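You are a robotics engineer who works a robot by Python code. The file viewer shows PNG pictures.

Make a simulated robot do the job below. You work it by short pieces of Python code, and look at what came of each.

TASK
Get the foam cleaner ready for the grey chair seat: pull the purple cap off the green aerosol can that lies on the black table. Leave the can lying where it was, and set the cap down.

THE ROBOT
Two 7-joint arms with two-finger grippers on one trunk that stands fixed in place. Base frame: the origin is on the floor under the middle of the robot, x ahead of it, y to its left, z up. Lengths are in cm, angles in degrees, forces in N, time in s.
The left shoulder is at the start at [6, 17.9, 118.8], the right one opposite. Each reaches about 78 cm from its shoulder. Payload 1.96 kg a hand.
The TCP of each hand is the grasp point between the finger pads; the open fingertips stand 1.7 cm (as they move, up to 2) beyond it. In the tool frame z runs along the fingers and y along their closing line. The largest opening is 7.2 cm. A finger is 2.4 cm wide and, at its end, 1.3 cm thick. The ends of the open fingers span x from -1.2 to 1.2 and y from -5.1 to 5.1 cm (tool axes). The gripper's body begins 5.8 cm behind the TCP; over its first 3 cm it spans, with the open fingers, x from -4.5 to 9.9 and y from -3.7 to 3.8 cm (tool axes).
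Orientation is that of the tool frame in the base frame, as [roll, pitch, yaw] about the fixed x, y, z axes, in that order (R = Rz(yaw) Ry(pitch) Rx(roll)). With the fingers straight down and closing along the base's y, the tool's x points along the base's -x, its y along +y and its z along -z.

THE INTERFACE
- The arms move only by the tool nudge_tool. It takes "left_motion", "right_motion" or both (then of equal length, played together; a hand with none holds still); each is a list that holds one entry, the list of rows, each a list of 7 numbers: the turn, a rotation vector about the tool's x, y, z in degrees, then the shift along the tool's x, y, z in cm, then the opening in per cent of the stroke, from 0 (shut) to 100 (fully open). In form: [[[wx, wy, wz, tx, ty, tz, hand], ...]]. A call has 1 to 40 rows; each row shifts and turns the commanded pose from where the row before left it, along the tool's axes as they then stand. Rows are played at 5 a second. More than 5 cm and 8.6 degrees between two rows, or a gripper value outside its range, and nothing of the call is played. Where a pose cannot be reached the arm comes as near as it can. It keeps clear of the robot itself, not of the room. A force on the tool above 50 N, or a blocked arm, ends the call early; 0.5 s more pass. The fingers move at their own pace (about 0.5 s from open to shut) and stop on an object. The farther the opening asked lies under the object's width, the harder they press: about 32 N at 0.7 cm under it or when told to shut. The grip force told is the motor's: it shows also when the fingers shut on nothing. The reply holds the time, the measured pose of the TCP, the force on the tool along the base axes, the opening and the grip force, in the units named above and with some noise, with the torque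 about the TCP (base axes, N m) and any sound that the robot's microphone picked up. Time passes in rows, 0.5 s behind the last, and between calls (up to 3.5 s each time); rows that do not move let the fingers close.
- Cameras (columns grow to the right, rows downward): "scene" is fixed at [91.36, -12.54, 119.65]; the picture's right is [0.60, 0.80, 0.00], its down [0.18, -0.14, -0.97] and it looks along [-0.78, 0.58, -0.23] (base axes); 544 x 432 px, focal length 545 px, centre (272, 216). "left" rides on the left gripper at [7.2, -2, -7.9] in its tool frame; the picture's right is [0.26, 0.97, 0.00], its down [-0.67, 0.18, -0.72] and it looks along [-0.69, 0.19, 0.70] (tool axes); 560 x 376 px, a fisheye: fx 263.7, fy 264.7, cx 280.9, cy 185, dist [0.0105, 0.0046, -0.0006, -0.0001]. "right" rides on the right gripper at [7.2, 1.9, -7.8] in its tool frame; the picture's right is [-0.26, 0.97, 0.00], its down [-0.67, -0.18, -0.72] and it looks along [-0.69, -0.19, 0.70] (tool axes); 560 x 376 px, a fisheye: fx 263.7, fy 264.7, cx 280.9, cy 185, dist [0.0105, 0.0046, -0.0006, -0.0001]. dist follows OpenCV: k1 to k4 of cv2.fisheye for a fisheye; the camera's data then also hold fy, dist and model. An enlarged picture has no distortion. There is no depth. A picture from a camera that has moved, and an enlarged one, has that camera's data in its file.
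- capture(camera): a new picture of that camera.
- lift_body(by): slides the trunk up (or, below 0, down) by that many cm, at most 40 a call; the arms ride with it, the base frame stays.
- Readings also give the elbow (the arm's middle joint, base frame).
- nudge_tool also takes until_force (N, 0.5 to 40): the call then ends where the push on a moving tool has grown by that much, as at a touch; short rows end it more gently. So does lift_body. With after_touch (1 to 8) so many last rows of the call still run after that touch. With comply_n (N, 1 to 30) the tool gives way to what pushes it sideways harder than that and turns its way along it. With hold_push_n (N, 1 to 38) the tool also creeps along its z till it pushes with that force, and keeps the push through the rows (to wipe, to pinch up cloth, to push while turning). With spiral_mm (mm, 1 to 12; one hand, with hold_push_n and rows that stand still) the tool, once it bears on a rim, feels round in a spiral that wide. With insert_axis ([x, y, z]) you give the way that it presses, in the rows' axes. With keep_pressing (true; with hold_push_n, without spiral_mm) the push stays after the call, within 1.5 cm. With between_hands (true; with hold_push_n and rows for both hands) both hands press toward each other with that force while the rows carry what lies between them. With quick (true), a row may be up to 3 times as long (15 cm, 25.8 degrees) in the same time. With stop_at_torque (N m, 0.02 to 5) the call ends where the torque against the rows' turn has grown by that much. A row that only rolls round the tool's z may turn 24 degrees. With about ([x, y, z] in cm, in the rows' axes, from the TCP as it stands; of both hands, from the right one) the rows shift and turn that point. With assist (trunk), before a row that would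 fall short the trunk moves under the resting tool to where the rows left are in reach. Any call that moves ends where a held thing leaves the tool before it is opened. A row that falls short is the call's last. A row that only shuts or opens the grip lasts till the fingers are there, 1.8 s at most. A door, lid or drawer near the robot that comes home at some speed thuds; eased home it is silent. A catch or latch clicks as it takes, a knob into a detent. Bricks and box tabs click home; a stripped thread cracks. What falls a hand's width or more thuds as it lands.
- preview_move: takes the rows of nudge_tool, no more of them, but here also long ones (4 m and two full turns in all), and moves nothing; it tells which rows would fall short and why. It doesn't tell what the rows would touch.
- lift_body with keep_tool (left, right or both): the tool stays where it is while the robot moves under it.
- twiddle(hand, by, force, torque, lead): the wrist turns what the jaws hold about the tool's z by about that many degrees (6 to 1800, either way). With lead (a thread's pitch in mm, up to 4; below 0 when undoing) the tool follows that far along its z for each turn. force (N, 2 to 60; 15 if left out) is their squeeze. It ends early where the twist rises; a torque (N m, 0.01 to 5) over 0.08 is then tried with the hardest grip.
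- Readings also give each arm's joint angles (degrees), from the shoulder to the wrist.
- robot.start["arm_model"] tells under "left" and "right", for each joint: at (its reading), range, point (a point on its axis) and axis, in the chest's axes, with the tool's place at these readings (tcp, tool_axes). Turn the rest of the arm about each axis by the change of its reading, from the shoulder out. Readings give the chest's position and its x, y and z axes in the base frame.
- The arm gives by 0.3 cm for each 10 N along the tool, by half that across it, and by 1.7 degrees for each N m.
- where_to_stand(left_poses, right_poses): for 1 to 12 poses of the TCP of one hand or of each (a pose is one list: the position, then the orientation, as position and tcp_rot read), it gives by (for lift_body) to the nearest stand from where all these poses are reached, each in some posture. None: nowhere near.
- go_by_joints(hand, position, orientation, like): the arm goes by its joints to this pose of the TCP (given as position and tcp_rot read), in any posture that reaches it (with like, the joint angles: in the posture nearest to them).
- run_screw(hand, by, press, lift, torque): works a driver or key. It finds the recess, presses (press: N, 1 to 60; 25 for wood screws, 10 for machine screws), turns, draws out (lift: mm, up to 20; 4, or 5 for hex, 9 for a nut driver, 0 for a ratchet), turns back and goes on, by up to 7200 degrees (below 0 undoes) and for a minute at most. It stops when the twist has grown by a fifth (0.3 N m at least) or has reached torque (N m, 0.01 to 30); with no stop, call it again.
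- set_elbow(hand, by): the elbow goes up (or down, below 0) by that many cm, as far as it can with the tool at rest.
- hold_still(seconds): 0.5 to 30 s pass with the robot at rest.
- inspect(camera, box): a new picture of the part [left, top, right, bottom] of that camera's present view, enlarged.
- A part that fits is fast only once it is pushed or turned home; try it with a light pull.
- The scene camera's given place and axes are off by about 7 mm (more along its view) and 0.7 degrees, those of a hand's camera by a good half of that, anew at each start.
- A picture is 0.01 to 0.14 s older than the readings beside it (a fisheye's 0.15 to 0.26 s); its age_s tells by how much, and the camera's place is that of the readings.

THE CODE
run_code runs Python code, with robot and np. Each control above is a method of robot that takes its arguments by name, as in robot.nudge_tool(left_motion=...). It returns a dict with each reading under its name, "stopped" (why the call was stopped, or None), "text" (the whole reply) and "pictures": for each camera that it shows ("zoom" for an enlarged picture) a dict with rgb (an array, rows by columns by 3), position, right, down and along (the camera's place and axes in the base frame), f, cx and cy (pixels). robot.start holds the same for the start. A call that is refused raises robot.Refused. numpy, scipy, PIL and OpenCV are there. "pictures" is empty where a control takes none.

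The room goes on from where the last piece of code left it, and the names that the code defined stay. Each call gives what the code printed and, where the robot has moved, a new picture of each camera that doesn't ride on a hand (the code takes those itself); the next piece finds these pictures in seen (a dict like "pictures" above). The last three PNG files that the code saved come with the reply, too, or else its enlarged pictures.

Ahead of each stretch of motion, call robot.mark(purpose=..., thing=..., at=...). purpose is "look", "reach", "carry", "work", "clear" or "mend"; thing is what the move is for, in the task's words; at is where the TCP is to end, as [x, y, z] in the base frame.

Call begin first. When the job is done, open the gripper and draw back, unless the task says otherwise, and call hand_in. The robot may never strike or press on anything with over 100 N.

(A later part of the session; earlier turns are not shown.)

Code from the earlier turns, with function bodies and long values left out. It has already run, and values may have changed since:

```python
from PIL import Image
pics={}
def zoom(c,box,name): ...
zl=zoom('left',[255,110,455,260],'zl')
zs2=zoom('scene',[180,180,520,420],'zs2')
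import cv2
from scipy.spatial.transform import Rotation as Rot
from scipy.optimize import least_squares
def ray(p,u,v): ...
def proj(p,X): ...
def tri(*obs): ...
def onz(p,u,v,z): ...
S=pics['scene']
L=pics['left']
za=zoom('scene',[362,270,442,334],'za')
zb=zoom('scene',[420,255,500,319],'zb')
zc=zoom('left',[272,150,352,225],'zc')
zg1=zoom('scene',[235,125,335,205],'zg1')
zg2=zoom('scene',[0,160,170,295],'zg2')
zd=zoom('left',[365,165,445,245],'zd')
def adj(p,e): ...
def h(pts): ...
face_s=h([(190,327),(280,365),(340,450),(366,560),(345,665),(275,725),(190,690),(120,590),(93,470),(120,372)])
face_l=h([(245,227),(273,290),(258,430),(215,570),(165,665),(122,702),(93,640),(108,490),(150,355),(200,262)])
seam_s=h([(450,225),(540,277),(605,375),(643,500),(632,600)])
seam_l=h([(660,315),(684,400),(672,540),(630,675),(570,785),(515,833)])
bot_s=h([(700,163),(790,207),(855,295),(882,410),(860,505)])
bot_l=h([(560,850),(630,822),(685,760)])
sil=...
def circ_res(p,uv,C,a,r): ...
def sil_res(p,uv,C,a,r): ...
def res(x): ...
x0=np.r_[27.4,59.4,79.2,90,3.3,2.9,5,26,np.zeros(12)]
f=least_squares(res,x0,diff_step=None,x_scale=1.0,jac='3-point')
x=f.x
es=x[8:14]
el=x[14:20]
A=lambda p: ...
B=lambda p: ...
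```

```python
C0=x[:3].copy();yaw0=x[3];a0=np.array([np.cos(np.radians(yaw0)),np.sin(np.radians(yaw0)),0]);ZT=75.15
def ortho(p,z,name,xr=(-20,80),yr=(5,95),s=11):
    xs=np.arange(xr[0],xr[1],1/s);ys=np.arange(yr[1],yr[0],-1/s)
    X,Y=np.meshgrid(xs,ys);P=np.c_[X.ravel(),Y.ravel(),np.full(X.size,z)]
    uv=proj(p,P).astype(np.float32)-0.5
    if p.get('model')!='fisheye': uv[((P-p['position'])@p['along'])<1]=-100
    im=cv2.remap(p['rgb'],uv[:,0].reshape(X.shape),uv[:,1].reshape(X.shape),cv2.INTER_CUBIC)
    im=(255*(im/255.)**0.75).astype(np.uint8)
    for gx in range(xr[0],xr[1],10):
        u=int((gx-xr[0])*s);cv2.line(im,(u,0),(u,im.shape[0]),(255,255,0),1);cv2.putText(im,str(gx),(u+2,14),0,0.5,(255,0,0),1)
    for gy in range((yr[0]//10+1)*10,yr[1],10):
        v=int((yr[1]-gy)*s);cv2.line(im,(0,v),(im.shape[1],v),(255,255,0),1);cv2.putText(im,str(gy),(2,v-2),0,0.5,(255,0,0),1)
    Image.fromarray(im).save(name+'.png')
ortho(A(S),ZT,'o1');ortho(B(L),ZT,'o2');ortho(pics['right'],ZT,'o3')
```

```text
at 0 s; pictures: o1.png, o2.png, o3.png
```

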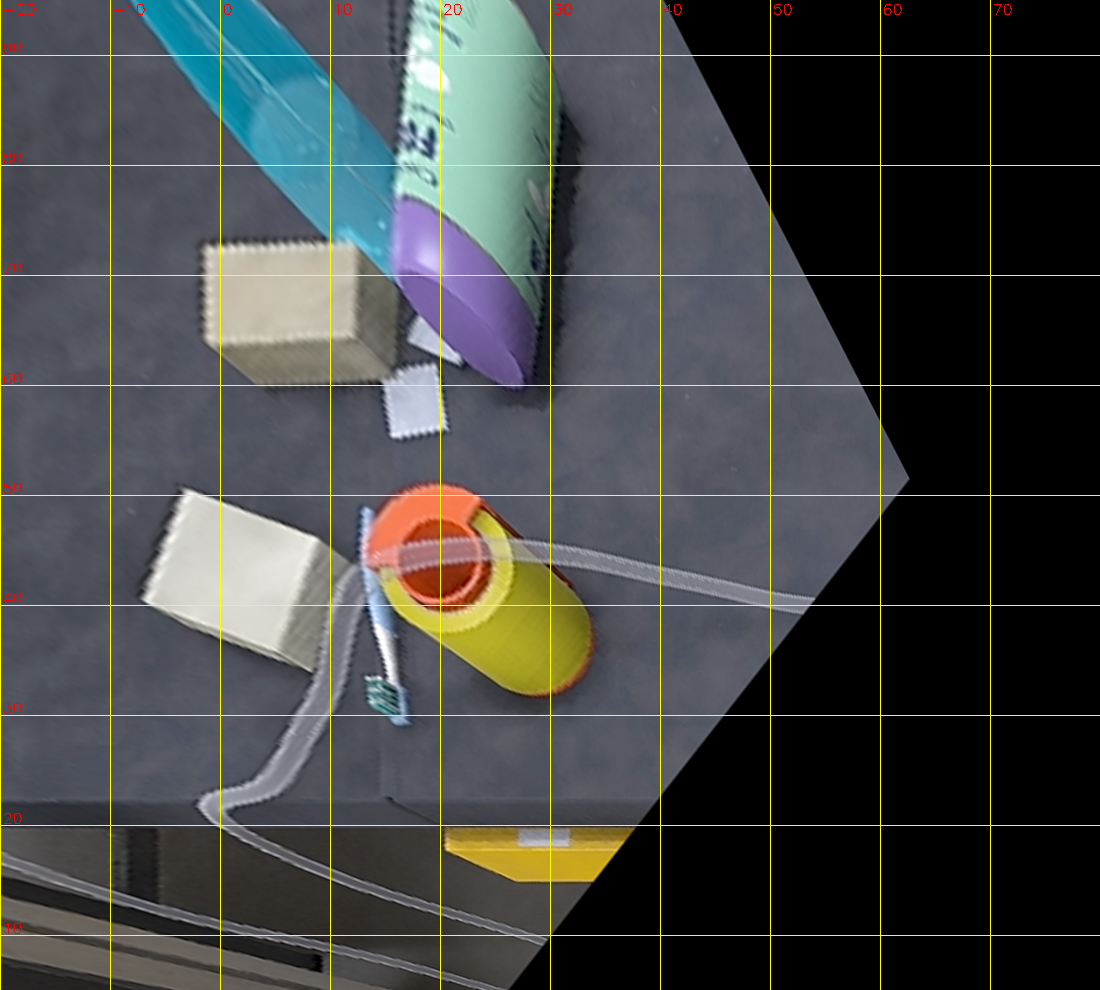

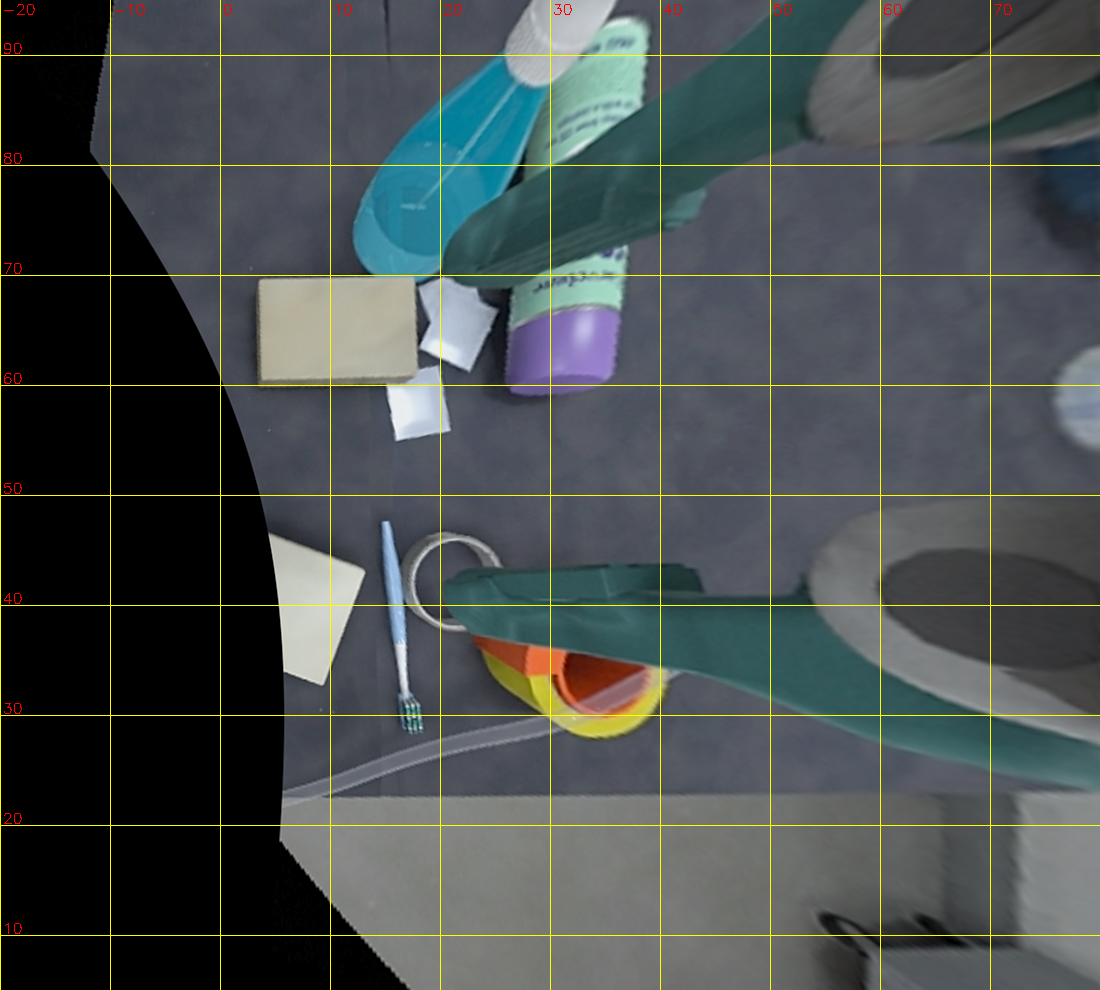

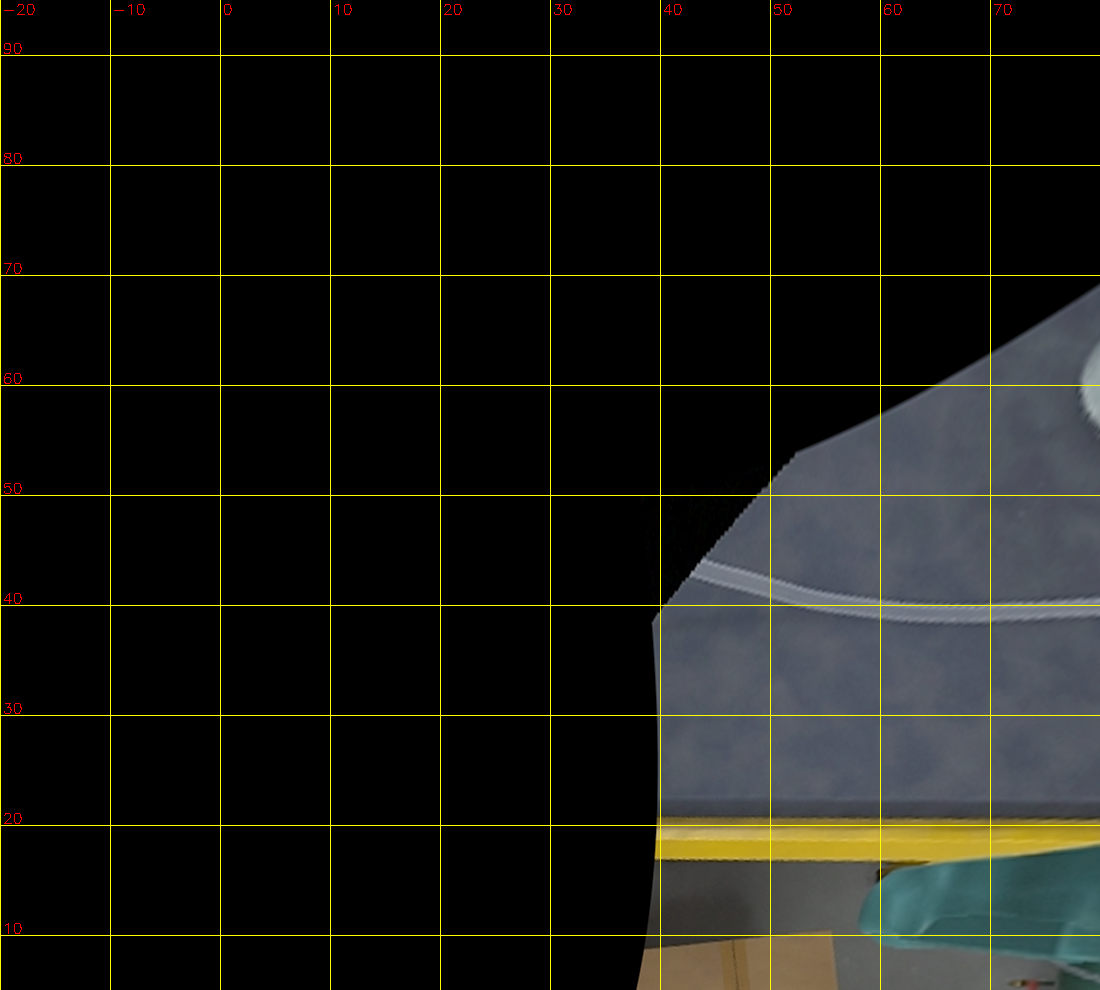

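```python
def onplane(p,u,v,P,n):
    o,d=ray(p,u,v);return o+d*((np.array(P)-o)@n)/(d@n)
T=np.array([40.14,0.15,103.6])
for w in (0.7,0.9,1.1):
    print('w',w)
    for nm,uv,s in(('+y near top',(588,460),1),('+y near bot',(655,635),1),('+y far top',(555,452),-1),('+y far bot',(625,615),-1),('-y near top',(184,533),1),('-y near bot',(150,715),1)):
        print(nm,onplane(A(zg2),uv[0]/2,uv[1]/2,T+[s*w,0,0],np.array([1.,0,0]))-T)
for w in (1.4,1.7): print('pivots',[onplane(A(zg2),u/2,v/2,T+[w,0,0],np.array([1.,0,0]))-T for u,v in((192,328),(548,280))])
# hose
hs=[(128,330),(145,333),(170,335),(200,332),(230,327),(260,324),(290,329),(320,344),(350,367),(400,406),(430,430)]
hl=np.array([(120,0),(135,50),(160,115),(190,200),(215,270),(240,320),(285,378)])/2
tl=np.linspace(0,len(hl)-1,200);hl2=np.c_[np.interp(tl,range(len(hl)),hl[:,0]),np.interp(tl,range(len(hl)),hl[:,1])]
for q in hs[:8]:
    b=min((tri((A(S),*q),(B(L),*w)) for w in hl2),key=lambda t:t[1][0]);print('hose',q,b)
for yy in (20,24,28): print('chest corner',onplane(A(S),141,208,[0,yy,0],np.array([0,1.,0])),onplane(A(S),125,218,[0,yy,0],np.array([0,1.,0])))
for xx in (0,5,10): print('pendant',onplane(A(S),80,250,[xx,0,0],np.array([1.,0,0])))
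zr=zoom('right',[150,100,440,320],'zr')
zq=zoom('scene',[0,120,240,432],'zq')
for n,p in (('zr',zr),('zq',zq)):
    Image.fromarray(p['rgb']).resize((p['rgb'].shape[1]*2,p['rgb'].shape[0]*2),Image.LANCZOS).save(n+'.png')
```

```text
w 0.7
+y near top [0.7  2.91 2.2 ]
+y near bot [ 0.7   3.67 -0.69]
+y far top [-0.7   2.87  2.05]
+y far bot [-0.7   3.7  -0.72]
-y near top [ 0.7  -2.79  2.14]
-y near bot [ 0.7  -3.52 -0.38]
w 0.9
+y near top [0.9  2.84 2.26]
+y near bot [ 0.9   3.6  -0.62]
+y far top [-0.9   2.93  1.99]
+y far bot [-0.9   3.77 -0.78]
-y near top [ 0.9  -2.83  2.19]
-y near bot [ 0.9  -3.56 -0.31]
w 1.1
+y near top [1.1  2.78 2.31]
+y near bot [ 1.1   3.54 -0.56]
+y far top [-1.1   3.    1.94]
+y far bot [-1.1   3.83 -0.84]
-y near top [ 1.1  -2.87  2.25]
-y near bot [ 1.1  -3.59 -0.25]
pivots [array([ 1.4 , -2.51,  5.16]), array([1.4 , 2.35, 5.14])]
pivots [array([ 1.7 , -2.58,  5.22]), array([1.7 , 2.26, 5.2 ])]
hose (128, 330) (array([ 4.67, 20.92, 76.17]), [1.75, 1.75])
hose (145, 333) (array([ 5.28, 22.52, 76.08]), [0.3, 0.3])
hose (170, 335) (array([ 9.74, 25.  , 76.77]), [0.02, 0.02])
hose (200, 332) (array([14.76, 28.22, 78.26]), [0.0, 0.0])
hose (230, 327) (array([19.73, 31.19, 80.13]), [0.01, 0.01])
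hose (260, 324) (array([24.65, 33.84, 81.67]), [0.01, 0.01])
hose (290, 329) (array([29.37, 36.26, 81.8 ]), [0.03, 0.03])
hose (320, 344) (array([34.01, 37.32, 80.46]), [0.89, 0.89])
chest corner [ 12.85  20.   100.91] [ 5.9  20.   98.02]
chest corner [ 3.39 24.   98.72] [-4.4  24.   95.48]
chest corner [-6.07 28.   96.53] [-14.7   28.    92.94]
pendant [ 0.   13.88 92.25]
pendant [ 5.   12.4  93.72]
pendant [10.   10.92 95.19]
zr (560, 560, 3) {'position': array([ 33.18,   1.99, 111.46]), 'right': array([ 0.26,  0.96, -0.  ]), 'down': array([ 0.67, -0.18,  0.72]), 'along': array([ 0.69, -0.19, -0.7 ]), 'f': 412.6, 'cx': 245.8, 'cy': 225.4, 'age_s': 0.206}
zq (432, 544, 3) {'position': array([ 91.36, -12.54, 119.65]), 'right': array([0.6, 0.8, 0. ]), 'down': array([ 0.18, -0.14, -0.97]), 'along': array([-0.78,  0.58, -0.23]), 'f': 754.1, 'cx': 376.6, 'cy': 132.9, 'age_s': 0.031}
at 0 s; pictures: zr.png, zq.png
```

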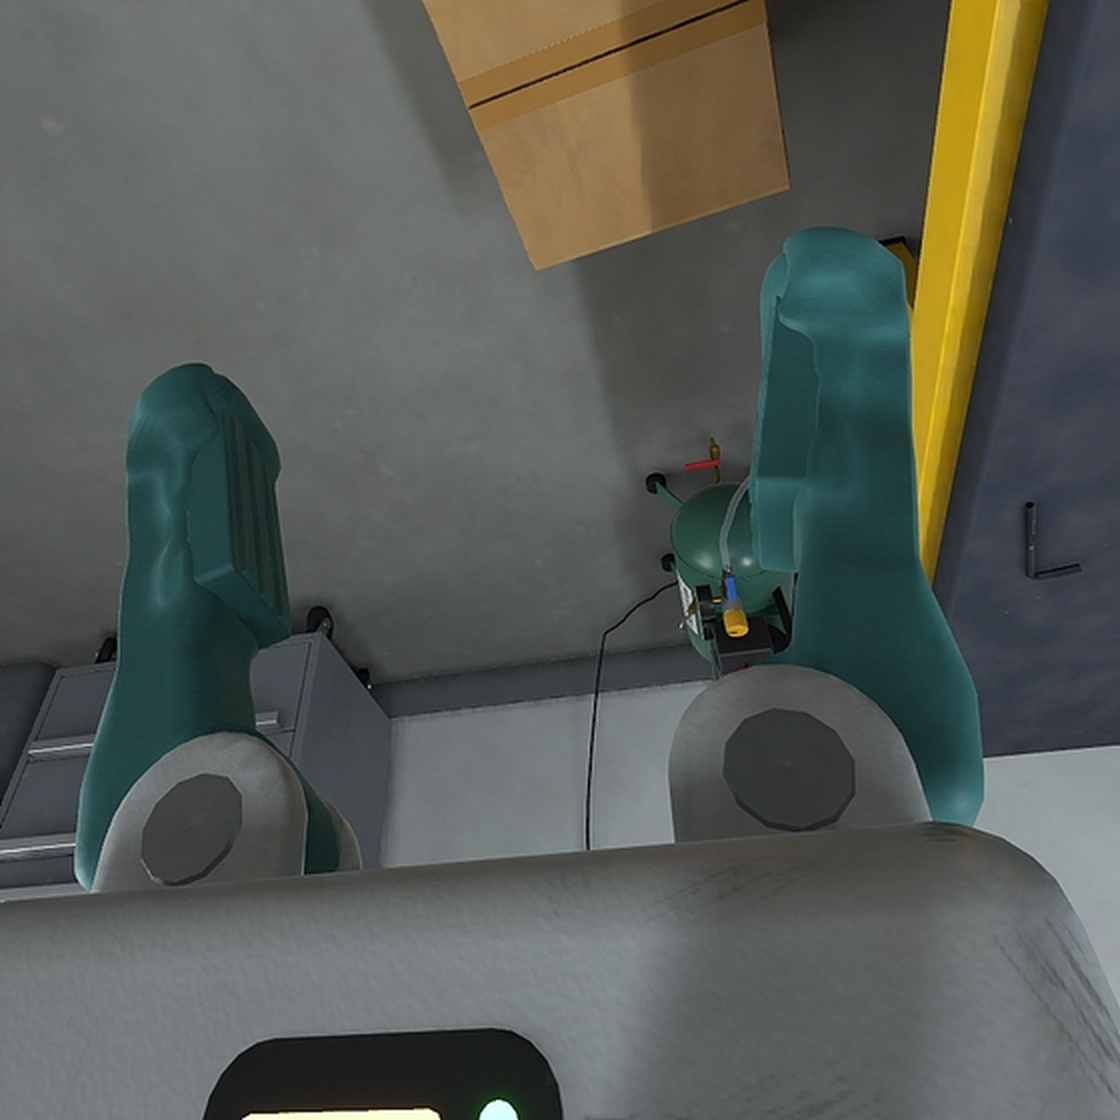

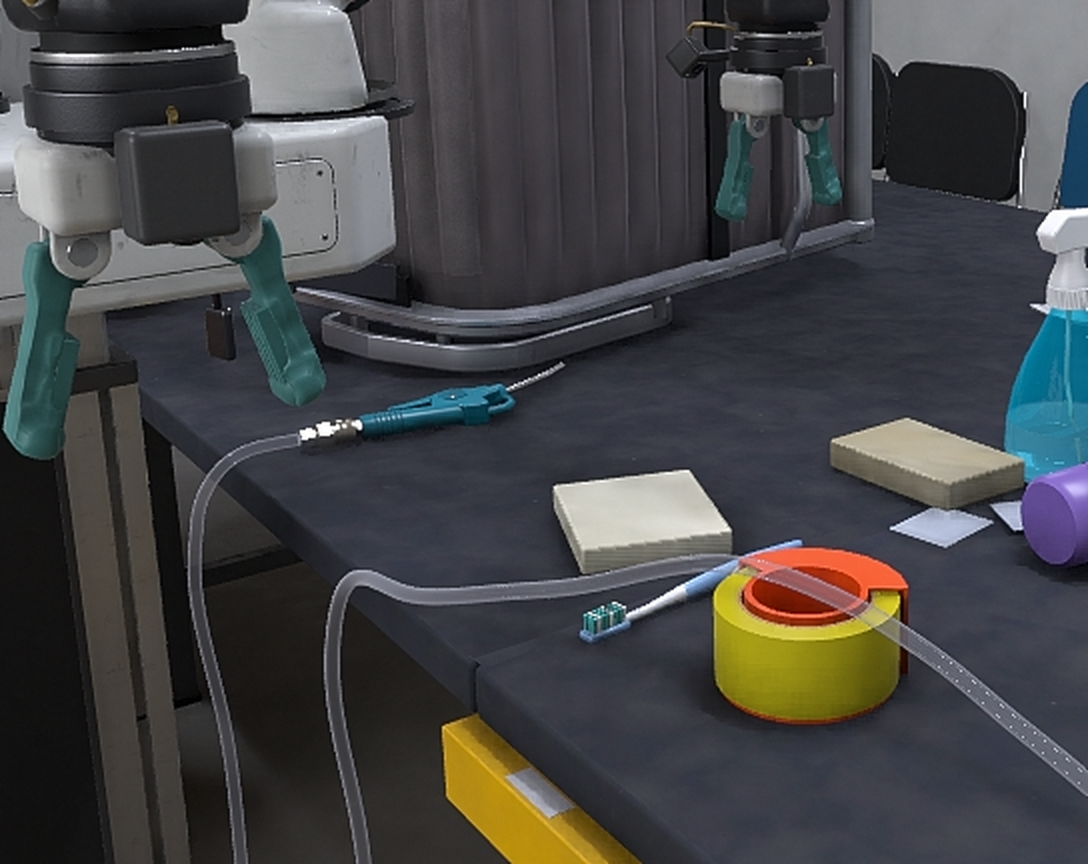

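```python
from scipy.interpolate import CubicSpline, PchipInterpolator
from scipy.spatial.transform import Slerp
def RM(rpy): return Rot.from_euler('xyz',rpy,degrees=True).as_matrix()
def RPY(R): return [float(v) for v in Rot.from_matrix(R).as_euler('xyz',degrees=True)]
def pose(r,hd): return np.array(r[hd+'_position'],float),RM(r[hd+'_tcp_rot'])
def dirv(az,dn): az,dn=np.radians([az,dn]);return np.array([np.cos(az)*np.cos(dn),np.sin(az)*np.cos(dn),-np.sin(dn)])
def toolR(az,dn):
    z=dirv(az,dn);xx=dirv(az,dn+90);return np.c_[xx,np.cross(z,xx),z]
def rows_from(P,Rs,G):
    out=[]
    for i in range(1,len(P)):
        w=Rot.from_matrix(Rs[i-1].T@Rs[i]).as_rotvec(degrees=True);t=Rs[i-1].T@(P[i]-P[i-1])
        out.append([float(v) for v in (*w,*t,G[i] if hasattr(G,'__len__') else G)])
    return out
def ease(n,k=0.3):
    t=(np.arange(n)+0.5)/n;v=np.minimum(1,np.minimum(t,1-t)/k);s=np.r_[0,np.cumsum(v)];return s/s[-1]
def path(pts,R0,R1,n,rs=(0,1)):
    pts=np.array(pts,float);d=np.r_[0,np.cumsum(np.linalg.norm(np.diff(pts,axis=0),axis=1))];d/=d[-1]
    cs=PchipInterpolator(d,pts);u=np.linspace(0,1,400);Q=cs(u);l=np.r_[0,np.cumsum(np.linalg.norm(np.diff(Q,axis=0),axis=1))];l/=l[-1]
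    s=ease(n);P=cs(np.interp(s,l,u));sl=Slerp([0,1],Rot.from_matrix([R0,R1]))
    return P,sl(np.clip((s-rs[0])/(rs[1]-rs[0]),0,1)).as_matrix()
st=robot.start
pl,Rl=pose(st,'left');pr,Rr=pose(st,'right')
for t in (8,12,15):
    Rg=toolR(yaw0,90-t);pg=C0+14.6*a0+[0,0,0.7]
    print(t,pg,RPY(Rg),robot.where_to_stand(left_poses=[[*map(float,pg),*RPY(Rg)]])['text'])
    for dz in (8,12,16):
        P,Rs=path([pl,[22,57,88+dz],pg+[0,0,dz]-Rg[:,2]*8,pg+[0,0,dz]],Rl,Rg,20,(0,0.75))
        print('  dz',dz,robot.preview_move(left_motion=[rows_from(P,Rs,100)])['text'])
for ph in (0,10,15):
    for q in ([39,28.5,79.4],[41,30.5,79.4]):
        print(ph,q,robot.where_to_stand(right_poses=[[*q,*RPY(toolR(55,90-ph))]])['text'])
```

```text
8 [28.71 73.63 79.08] [-180.0, 7.999999999999998, -95.65575254604403] by: None
  dz 8 left hand would fall short: row 15 (row 15: joint 6 at its end (1 is at the shoulder); short by 1.6 cm and 0.0 degrees; the last pose is in reach with the trunk moved by -5.0 cm; with assist the robot looks for a place from which the rows are in reach)
  dz 12 left hand would fall short: row 14, 15 (row 14: joint 6 at its end (1 is at the shoulder); short by 1.3 cm and 2.0 degrees; another posture of the arm reaches the last pose; with assist the robot looks for a place from which the rows are in reach)
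  dz 16 left hand would fall short: row 13, 14, 15 (row 13: joint 6 at its end (1 is at the shoulder); short by 0.5 cm and 1.0 degrees; another posture of the arm reaches the last pose; with assist the robot looks for a place from which the rows are in reach)
12 [28.71 73.63 79.08] [-180.0, 12.000000000000004, -95.65575254604403] by: None
  dz 8 every row is in reach
  dz 12 every row is in reach
  dz 16 every row is in reach
15 [28.71 73.63 79.08] [-180.0, 15.000000000000021, -95.65575254604404] by: -20.0
  dz 8 every row is in reach
  dz 12 every row is in reach
  dz 16 every row is in reach
0 [39, 28.5, 79.4] by: None
0 [41, 30.5, 79.4] by: None
10 [39, 28.5, 79.4] by: -20.0
10 [41, 30.5, 79.4] by: None
15 [39, 28.5, 79.4] by: -20.0
15 [41, 30.5, 79.4] by: -20.0
at 0 s; pictures: scene
```

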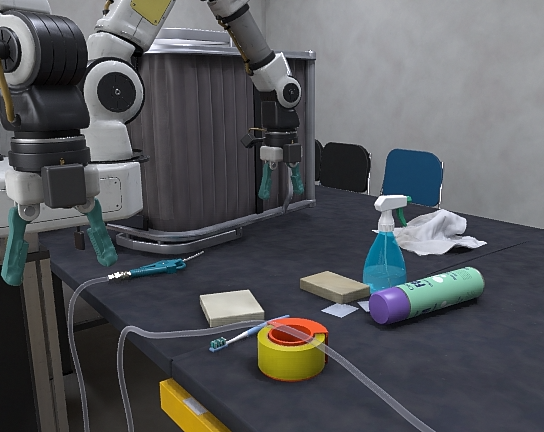

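```python
AM=st['arm_model']
def fk(hd,q,chest,allp=False):
    m=AM[hd];R=np.eye(3);p=np.zeros(3);J=[]
    for i in range(7):
        Ri=Rot.from_rotvec(np.radians(q[i]-m['at'][i])*np.array(m['axis'][i])).as_matrix();c=np.array(m['point'][i])
        J.append(R@c+p+chest);p=p+R@(c-Ri@c);R=R@Ri
    X=R@np.array(m['tcp'])+p+chest;Rt=R@np.array(m['tool_axes']).T
    return (X,Rt,np.array(J)) if allp else (X,Rt)
def ik(hd,X,R,chest,q0):
    rg=np.array(AM[hd]['range']);q0=np.clip(q0,rg[:,0]+.1,rg[:,1]-.1)
    def f(q):
        x_,r_=fk(hd,q,chest);return np.r_[x_-X,0.3*Rot.from_matrix(R.T@r_).as_rotvec(degrees=True),0.001*(q-q0),0.003*q[2]]
    s=least_squares(f,q0,bounds=(rg[:,0],rg[:,1]));return s.x,np.linalg.norm(s.fun[:6])
ch0=np.array(st['chest position'])
for t in (12,15,18):
    for dz in (0,4,8,12):
        Rg=toolR(yaw0,90-t);ch=ch0-[0,0,dz]
        q,e=ik('left',pg,Rg,ch,np.array([68,70,0,50,0,45,15.]));q2,e2=ik('left',pg-7*Rg[:,2],Rg,ch,q)
        print('L',t,dz,q.round(0),round(e,2),'| above',q2.round(0),round(e2,2))
for ph in (10,15,20):
    for dz in (0,4,8,12):
        q,e=ik('right',np.array([41,30,79.4]),toolR(54,90-ph),ch0-[0,0,dz],np.array([-54,70,0,50,0,45,0.]))
        print('R',ph,dz,q.round(0),round(e,2))
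```

```text
L 12 0 [ 67. 104.   1.  14.  -6.  48.  20.] 1.22 | above [66. 82.  0. 42. -6. 45. 22.] 0.0
L 12 4 [ 67. 100.  -0.  14.  -4.  55.  20.] 0.25 | above [66. 75. -0. 48. -5. 46. 21.] 0.0
L 12 8 [66. 87. -1. 31. -4. 51. 20.] 0.0 | above [66. 69. -0. 52. -5. 48. 21.] 0.0
L 12 12 [66. 78. -1. 39. -4. 51. 20.] 0.0 | above [66. 64. -0. 54. -5. 51. 21.] 0.0
L 15 0 [ 66. 104.   0.  14.  -7.  47.  22.] 0.66 | above [66. 79. -0. 50. -7. 38. 24.] 0.0
L 15 4 [66. 93. -1. 28. -5. 45. 22.] 0.0 | above [66. 72. -0. 55. -7. 39. 24.] 0.0
L 15 8 [66. 82. -1. 40. -5. 44. 22.] 0.0 | above [66. 66. -0. 59. -7. 42. 23.] 0.0
L 15 12 [66. 75. -1. 46. -5. 45. 22.] 0.0 | above [66. 61. -0. 60. -6. 45. 23.] 0.0
L 18 0 [ 66. 105.  -1.  14.  -7.  45.  23.] 0.11 | above [ 65.  76.  -1.  56. -10.  31.  27.] 0.0
L 18 4 [66. 88. -1. 37. -7. 38. 24.] 0.0 | above [ 65.  69.  -1.  61. -10.  33.  27.] 0.0
L 18 8 [65. 80. -1. 46. -7. 38. 24.] 0.0 | above [65. 63. -1. 64. -9. 36. 26.] 0.0
L 18 12 [65. 73. -1. 52. -7. 39. 23.] 0.0 | above [65. 58. -0. 66. -9. 39. 25.] 0.0
R 10 0 [-54. 103.   0.  14.  -0.  51.  -0.] 0.75
R 10 4 [-54.  94.   0.  24.   0.  52.  -0.] 0.0
R 10 8 [-54.  83.   0.  38.   0.  50.  -0.] 0.0
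R 10 12 [-54.  75.   0.  44.   0.  51.  -0.] 0.0
R 15 0 [-54.  97.   0.  26.   0.  42.  -0.] 0.0
R 15 4 [-54.  86.   0.  41.   0.  38.  -0.] 0.0
R 15 8 [-54.  77.   0.  49.   0.  39.  -0.] 0.0
R 15 12 [-54.  71.   0.  54.   0.  41.  -0.] 0.0
R 20 0 [-54.  91.   0.  41.   0.  29.  -0.] 0.0
R 20 4 [-54.  81.   0.  51.   0.  28.  -0.] 0.0
R 20 8 [-54.  74.   0.  57.   0.  29.  -0.] 0.0
R 20 12 [-54.  67.   0.  61.   0.  31.  -0.] 0.0
at 0 s; pictures: none, as the robot has not moved
```

```python
TL=13;Rg=toolR(yaw0,90-TL);pg=C0+14.7*a0+[0,0,0.7];pre=pg-6.5*Rg[:,2]
robot.mark(purpose='reach',thing='green aerosol can',at=[float(v) for v in pg])
r=robot.lift_body(by=-10);print(r['text'])
pl,Rl=pose(r,'left')
P,Rs=path([pl,[20.5,56.5,88.6],[27.2,65,87.4],pre],Rl,Rg,18,(0,0.95))
rows=rows_from(P,Rs,100);print(np.abs(np.array(rows)).max(0))
pv=robot.preview_move(left_motion=[rows])['text'];print(pv)
if r['stopped'] is None and 'every row' in pv:
    r=robot.nudge_tool(left_motion=[rows]);print(r['text']);print(pre,RPY(Rg))
def cap(c,name,s=2):
    p=robot.capture(camera=c)['pictures'][c]
    Image.fromarray(p['rgb']).resize((p['rgb'].shape[1]*s,p['rgb'].shape[0]*s),Image.LANCZOS).save(name+'.png');return p
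L1=cap('left','L1')
```

```text
time_s: 1.8
left_position: [6.64, 52.74, 89.33]
left_tcp_rot: [-179.9, -0.1, -179.9]
left_contact_force: [1.1, -0.2, 0.0]
left_ft_torque: [0.01, 0.02, 0.01]
left_finger_gap: 7.2
left_gripper_force: 0.0
left_joint angles: [91.1, 24.1, 2.5, 121.5, -1.9, 34.5, -87.2]
left_elbow: [5.86, 32.05, 132.19]
right_position: [40.28, 0.17, 93.71]
right_tcp_rot: [-179.8, 0.0, 179.9]
right_contact_force: [0.7, -0.3, 0.5]
right_ft_torque: [0.01, -0.01, -0.01]
right_finger_gap: 7.22
right_gripper_force: 0.0
right_joint angles: [-31.8, 23.6, -4.9, 111.5, 2.6, 45.1, 25.5]
right_elbow: [17.87, -10.74, 132.15]
trunk travel left (down, up): [-63.3, 35.7]
chest position: [0.14, 0.23, 108.82]
chest axes: [[1.0, 0.0, -0.0006], [0.0, 1.0, -0.0016], [0.0006, 0.0016, 1.0]]
[  0.8    0.89   6.99   2.63   0.27   0.95 100.  ]
every row is in reach
time_s: 6.4
left_position: [28.82, 72.15, 85.48]
left_tcp_rot: [-179.9, 13.3, -95.8]
left_contact_force: [-0.8, 0.0, -0.3]
left_ft_torque: [0.01, -0.02, -0.02]
left_finger_gap: 7.2
left_gripper_force: 0.1
left_joint angles: [57.4, 66.0, -17.3, 56.1, 15.1, 47.2, 12.2]
left_elbow: [18.89, 40.5, 116.92]
right_position: [40.31, 0.17, 93.66]
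right_tcp_rot: [-179.8, 0.0, 179.9]
right_contact_force: [0.5, -0.6, 0.5]
right_ft_torque: [0.03, 0.0, -0.02]
right_finger_gap: 7.22
right_gripper_force: 0.0
right_joint angles: [-31.8, 23.5, -4.9, 111.7, 2.6, 44.9, 25.5]
right_elbow: [17.99, -10.84, 132.17]
left joints allow a turn about the tool's z of: [210.0, -170.0]
trunk travel left (down, up): [-63.3, 35.7]
chest position: [0.19, 0.19, 108.64]
chest axes: [[1.0, 0.0, -0.0014], [0.0, 1.0, -0.002], [0.0014, 0.002, 1.0]]
[28.58 72.28 85.41] [-180.0, 13.000000000000005, -95.65575254604404]
at 6 s; pictures: scene, L1.png
```

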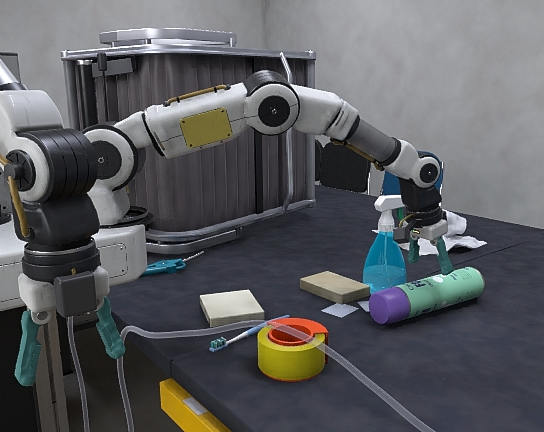

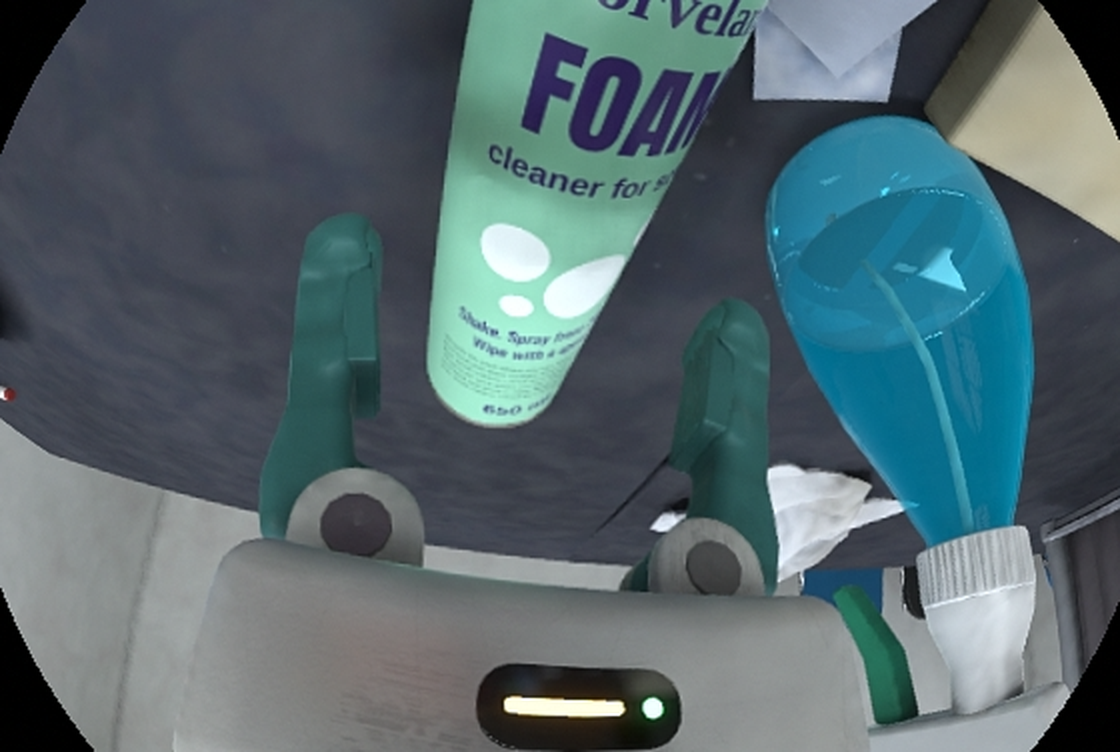

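```python
r1=r
z1=zoom('left',[130,0,410,300],'z1')
Image.fromarray(z1['rgb']).resize((1120,1120),Image.LANCZOS).save('z1.png')
def greenmask(im):
    im=im.astype(float);return (im[...,1]-im[...,0]>18)&(im[...,1]>100)&(im[...,1]-im[...,2]>10)
m=greenmask(L1['rgb']);ed=[]
for v in list(range(2,190,6)):
    u=np.where(m[v,200:(385 if v<25 else 370)])[0]+200
    if v>140:u=u[u<330]
    ed+= [(u.min(),v+0.5),(u.max()+1,v+0.5)]
im=cv2.resize(L1['rgb'],None,fx=2,fy=2,interpolation=cv2.INTER_CUBIC)
for u,v in ed:cv2.circle(im,(int(u*2),int(v*2)),2,(255,0,0),-1)
pl,Rl=pose(r1,'left')
for q in [(0.75,s*2.85,-2.15) for s in(-1,1)]+[(-0.75,s*2.85,-2.15) for s in(-1,1)]+[(1.4,s*2.43,-5.15) for s in(-1,1)]+[(0.75,s*3.65,.65) for s in(-1,1)]:
    u,v=proj(L1,pl+Rl@np.array(q))[0];cv2.circle(im,(int(u*2),int(v*2)),2,(255,255,0),-1)
Image.fromarray(im).save('ov.png')
def fitcan(p,ed,R=3.24):
    def f(y):
        a=dirv(y[2],0);return np.array(sil_res(p,ed,np.array([y[0],73.73,y[1]]),a,R))
    s=least_squares(f,[28.7,78.4,84.3],loss='cauchy',f_scale=0.04);return s.x,np.median(abs(s.fun))
print(fitcan(L1,ed),fitcan(L1,ed,3.2))
print(Rl.T@(L1['position']-pl))
z2=zoom('scene',[380,200,500,310],'z2')
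```

```text
z1 (560, 560, 3) {'position': array([29.8 , 63.29, 91.61]), 'right': array([-0.99, -0.16, -0.06]), 'down': array([-0.13,  0.51,  0.85]), 'along': array([-0.1 ,  0.85, -0.52]), 'f': 376.9, 'cx': 306.4, 'cy': 362.5, 'age_s': 0.192}
(array([29.33, 78.31, 84.25]), np.float64(0.033330039413263846)) (array([29.35, 78.47, 84.25]), np.float64(0.032912932911163484))
[ 7.07 -1.88 -7.97]
z2 (432, 544, 3) {'position': array([ 91.36, -12.54, 119.65]), 'right': array([0.6, 0.8, 0. ]), 'down': array([ 0.18, -0.14, -0.97]), 'along': array([-0.78,  0.58, -0.23]), 'f': 2138.9, 'cx': -387.8, 'cy': 62.8, 'age_s': 0.016}
at 6 s; pictures: z1.png, ov.png, z2.png
```

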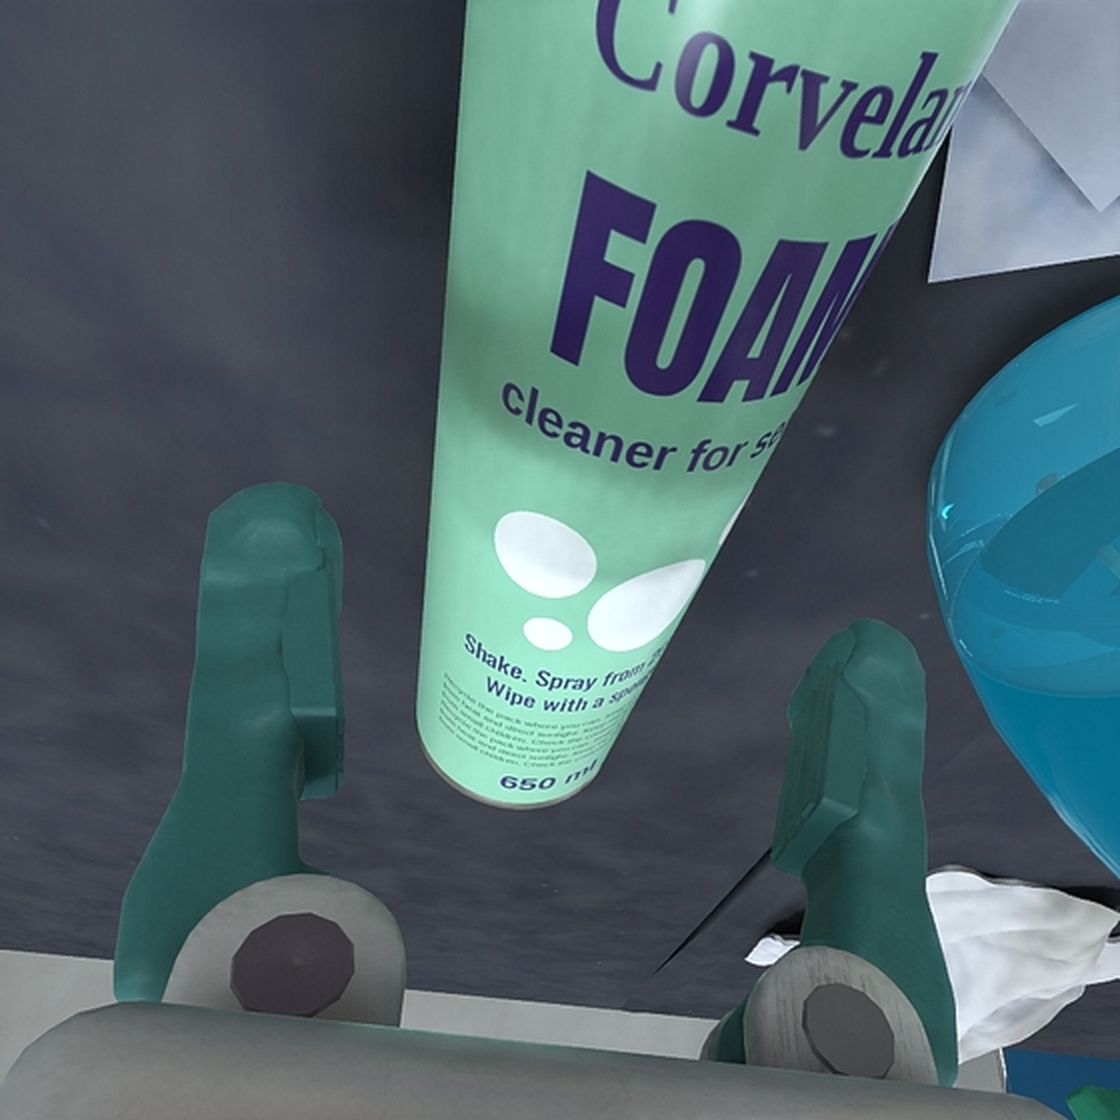

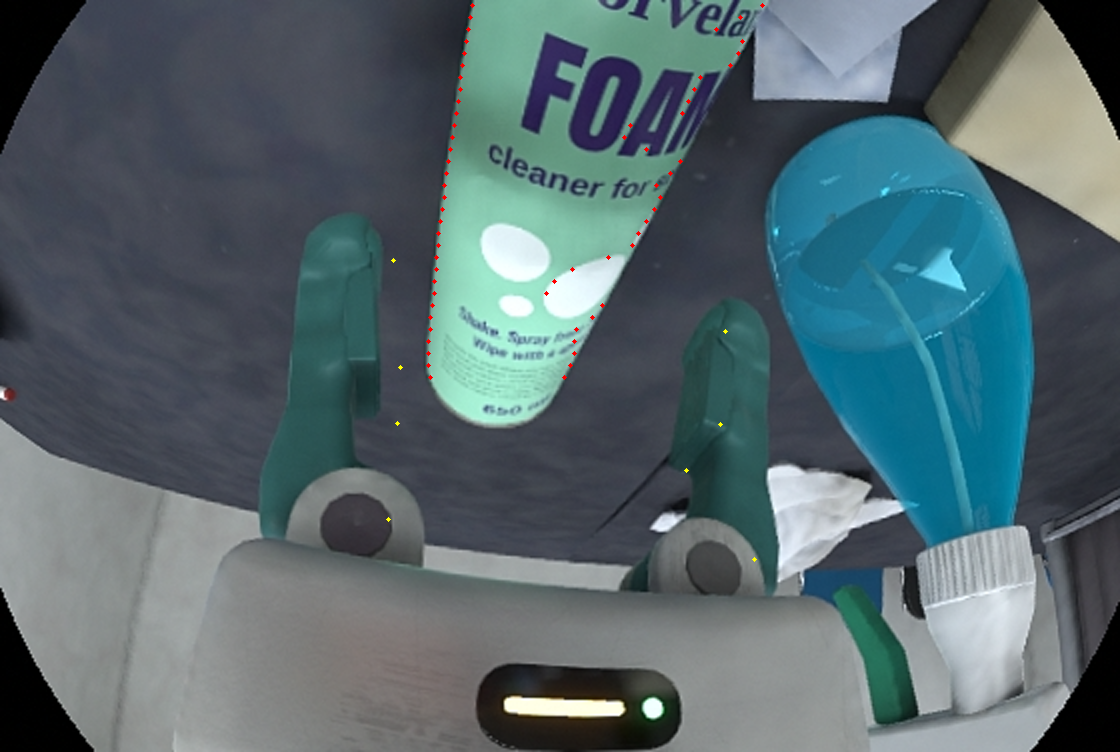

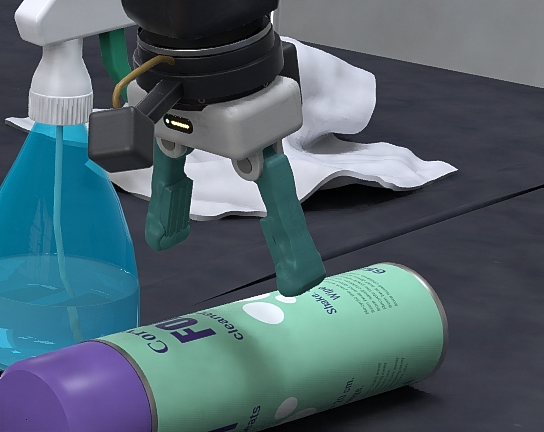

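```python
def camR(p): return np.c_[p['right'],p['down'],p['along']]
def orth(M): u,s,v=np.linalg.svd(M);return u@v
MR={'left':orth(pose(st,'left')[1].T@camR(L)+pose(r1,'left')[1].T@camR(L1)),'right':orth(pose(st,'right')[1].T@camR(pics['right']))}
MP={'left':np.array([7.17,-1.98,-7.9]),'right':np.array([7.17,1.88,-7.83])}
def toolof(p,hd):
    R=orth(camR(p))@MR[hd].T;return p['position']-R@MP[hd],R
def adjt(p,e,hd):
    _,R=toolof(p,hd);return adj(p,np.r_[R@e[:3],R@e[3:]])
sil1=h([(466,10),(456,170),(446,330),(435,500),(423,670),(1008,15),(915,180),(800,393),(720,537),(640,683)])
bot1=h([(430,768),(470,799),(525,810),(575,797)])
FL=h([(293,965),(848,1030),(335,715),(824,797),(338,797),(775,865)])
FR=h([(192,829),(789,769),(232,566),(758,479),(288,632),(760,567)])
def ptres(p,uv,X):
    o,d=ray(p,*uv);return list(np.cross(X-o,d))
def res2(x):
    C=x[:3];a=dirv(x[3],0);R,rt,Lc,Lt=x[4:8]
    es=x[8:14];el=x[14:20];er=x[20:26];g=x[26:32];o=[]
    Fs=lambda p:adj(p,es);Fl=lambda p:adjt(p,el,'left');F={'s':Fs,'l':Fl}
    o+=circ_res(Fs(za),face_s,C,a,rt)+circ_res(Fl(zc),face_l,C,a,rt)
    o+=circ_res(Fs(za),seam_s,C+a*Lc,a,R)+circ_res(Fl(zc),seam_l,C+a*Lc,a,R)
    o+=circ_res(Fs(zb),bot_s,C+a*Lt,a,R)+circ_res(Fl(zd),bot_l,C+a*Lt,a,R)+circ_res(Fl(z1),bot1,C+a*Lt,a,R)
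    for c,p,uv in sil+[('l',z1,sil1)]:o+=sil_res(F[c](p),uv,C,a,R)
    o=list(np.array(o)/0.05)
    G=[(g[0],-g[1],g[2]),(g[0],g[1],g[2]),(g[3],-g[4],g[5]),(g[3],g[4],g[5]),(-g[3],-g[4],g[5]),(-g[3],g[4],g[5])]
    for p,e,hd,FF in((z1,el,'left',FL),(zr,er,'right',FR)):
        T,Rt=toolof(p,hd);pp=adjt(p,e,hd)
        for i,(q,uv) in enumerate(zip(G,FF)):o+=list(np.array(ptres(pp,uv,T+Rt@np.array(q)))/(0.02 if i<2 else 0.05))
    for p,(T,Rt),uv in((zg1,toolof(L,'left'),h([(322,801),(697,742)])),(zg2,toolof(zr,'right'),h([(85,795),(692,673)])),(z2,toolof(z1,'left'),[(303,291),(165,247)])):
        for s,w in zip((-1,1),uv):o+=list(np.array(ptres(Fs(p),w,T+Rt@np.array([0,s*4.35,1.7])))/0.2)
    o+=list(es/0.6)+list(el/0.3)+list(er/0.3)+list((g-[1.4,2.43,-5.15,0.75,2.85,-2.15])/[0.4,0.1,0.15,0.15,0.1,0.15])
    return np.array(o)
f2=least_squares(res2,np.r_[x[:14],np.zeros(12),1.4,2.43,-5.15,0.75,2.85,-2.15],jac='3-point');y=f2.x
print(y[:8],y[8:14],y[14:20],y[20:26],y[26:],np.sqrt(np.mean(f2.fun**2)),sep='\n');print(np.sqrt(np.diag(np.linalg.inv(f2.jac.T@f2.jac)))[:8])
T,Rt=toolof(z1,'left');print(T,RPY(Rt))
a0=dirv(y[3],0);C0=y[:3].copy();print('can mid',C0+14.7*a0,'in tool',Rt.T@(C0+14.7*a0-T),Rt.T@a0)
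```

```text
[27.39 59.56 78.34 84.57  3.27  2.77  4.68 26.38]
[ 0.21 -1.02 -0.22 -0.54  0.07 -0.15]
[-0.05  0.4  -0.08 -0.28 -0.29 -0.48]
[ 0.18  0.06  0.09  0.18 -0.04 -0.11]
[ 0.85  2.51 -5.11  0.75  2.9  -2.17]
0.6864227903260197
[0.05 0.   0.08 0.12 0.01 0.02 0.03 0.07]
[28.72 72.22 85.55] [-179.8908158684076, 13.155731597370876, -95.73840934922873]
can mid [28.78 74.2  78.34] in tool [-0.28  0.15  7.46] [-0.97  0.01  0.23]
at 6 s; pictures: none, as the robot has not moved
```

```python
es=y[8:14];el=y[14:20];er=y[20:26]
A=lambda p:adj(p,es);B=lambda p:adjt(p,el,'left');D=lambda p:adjt(p,er,'right')
ds=np.diff(ease(10))
rows=[[0,0,float(-0.3*d),float(-0.1*d),float(0.15*d),float(6.7*d),100] for d in ds]
r=robot.nudge_tool(left_motion=[rows],until_force=6);print(r['text'])
L2=cap('left','L2');z3=zoom('scene',[360,215,500,330],'z3')
print(toolof(L2,'left'))
```

```text
time_s: 9.9
left_position: [28.79, 73.65, 78.85]
left_tcp_rot: [-179.9, 13.0, -95.3]
left_contact_force: [0.6, -0.2, 0.9]
left_ft_torque: [-0.01, -0.03, 0.02]
left_finger_gap: 7.2
left_gripper_force: 0.1
left_joint angles: [60.5, 80.8, -16.8, 40.0, 15.6, 48.1, 14.0]
left_elbow: [18.52, 42.07, 109.71]
right_position: [40.28, -0.01, 93.64]
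right_tcp_rot: [-179.8, 0.0, 179.9]
right_contact_force: [0.6, 0.3, -0.2]
right_ft_torque: [0.0, 0.04, 0.0]
right_finger_gap: 7.22
right_gripper_force: 0.3
right_joint angles: [-31.8, 23.5, -4.9, 111.7, 2.6, 44.9, 25.5]
right_elbow: [17.99, -10.84, 132.17]
left joints allow a turn about the tool's z of: [200.0, -170.0]
trunk travel left (down, up): [-63.3, 35.7]
chest position: [0.2, 0.17, 108.65]
chest axes: [[1.0, -0.0001, -0.0015], [0.0001, 1.0, -0.0018], [0.0015, 0.0018, 1.0]]
z3 (432, 544, 3) {'position': array([ 91.36, -12.54, 119.65]), 'right': array([0.6, 0.8, 0. ]), 'down': array([ 0.18, -0.14, -0.97]), 'along': array([-0.78,  0.58, -0.23]), 'f': 2045.9, 'cx': -321.5, 'cy': 3.8, 'age_s': 0.04}
(array([28.87, 73.74, 78.93]), array([[-0.09, -1.  ,  0.02],
       [-0.97,  0.09,  0.23],
       [-0.23, -0.  , -0.97]]))
at 10 s; pictures: scene, L2.png, z3.png
```

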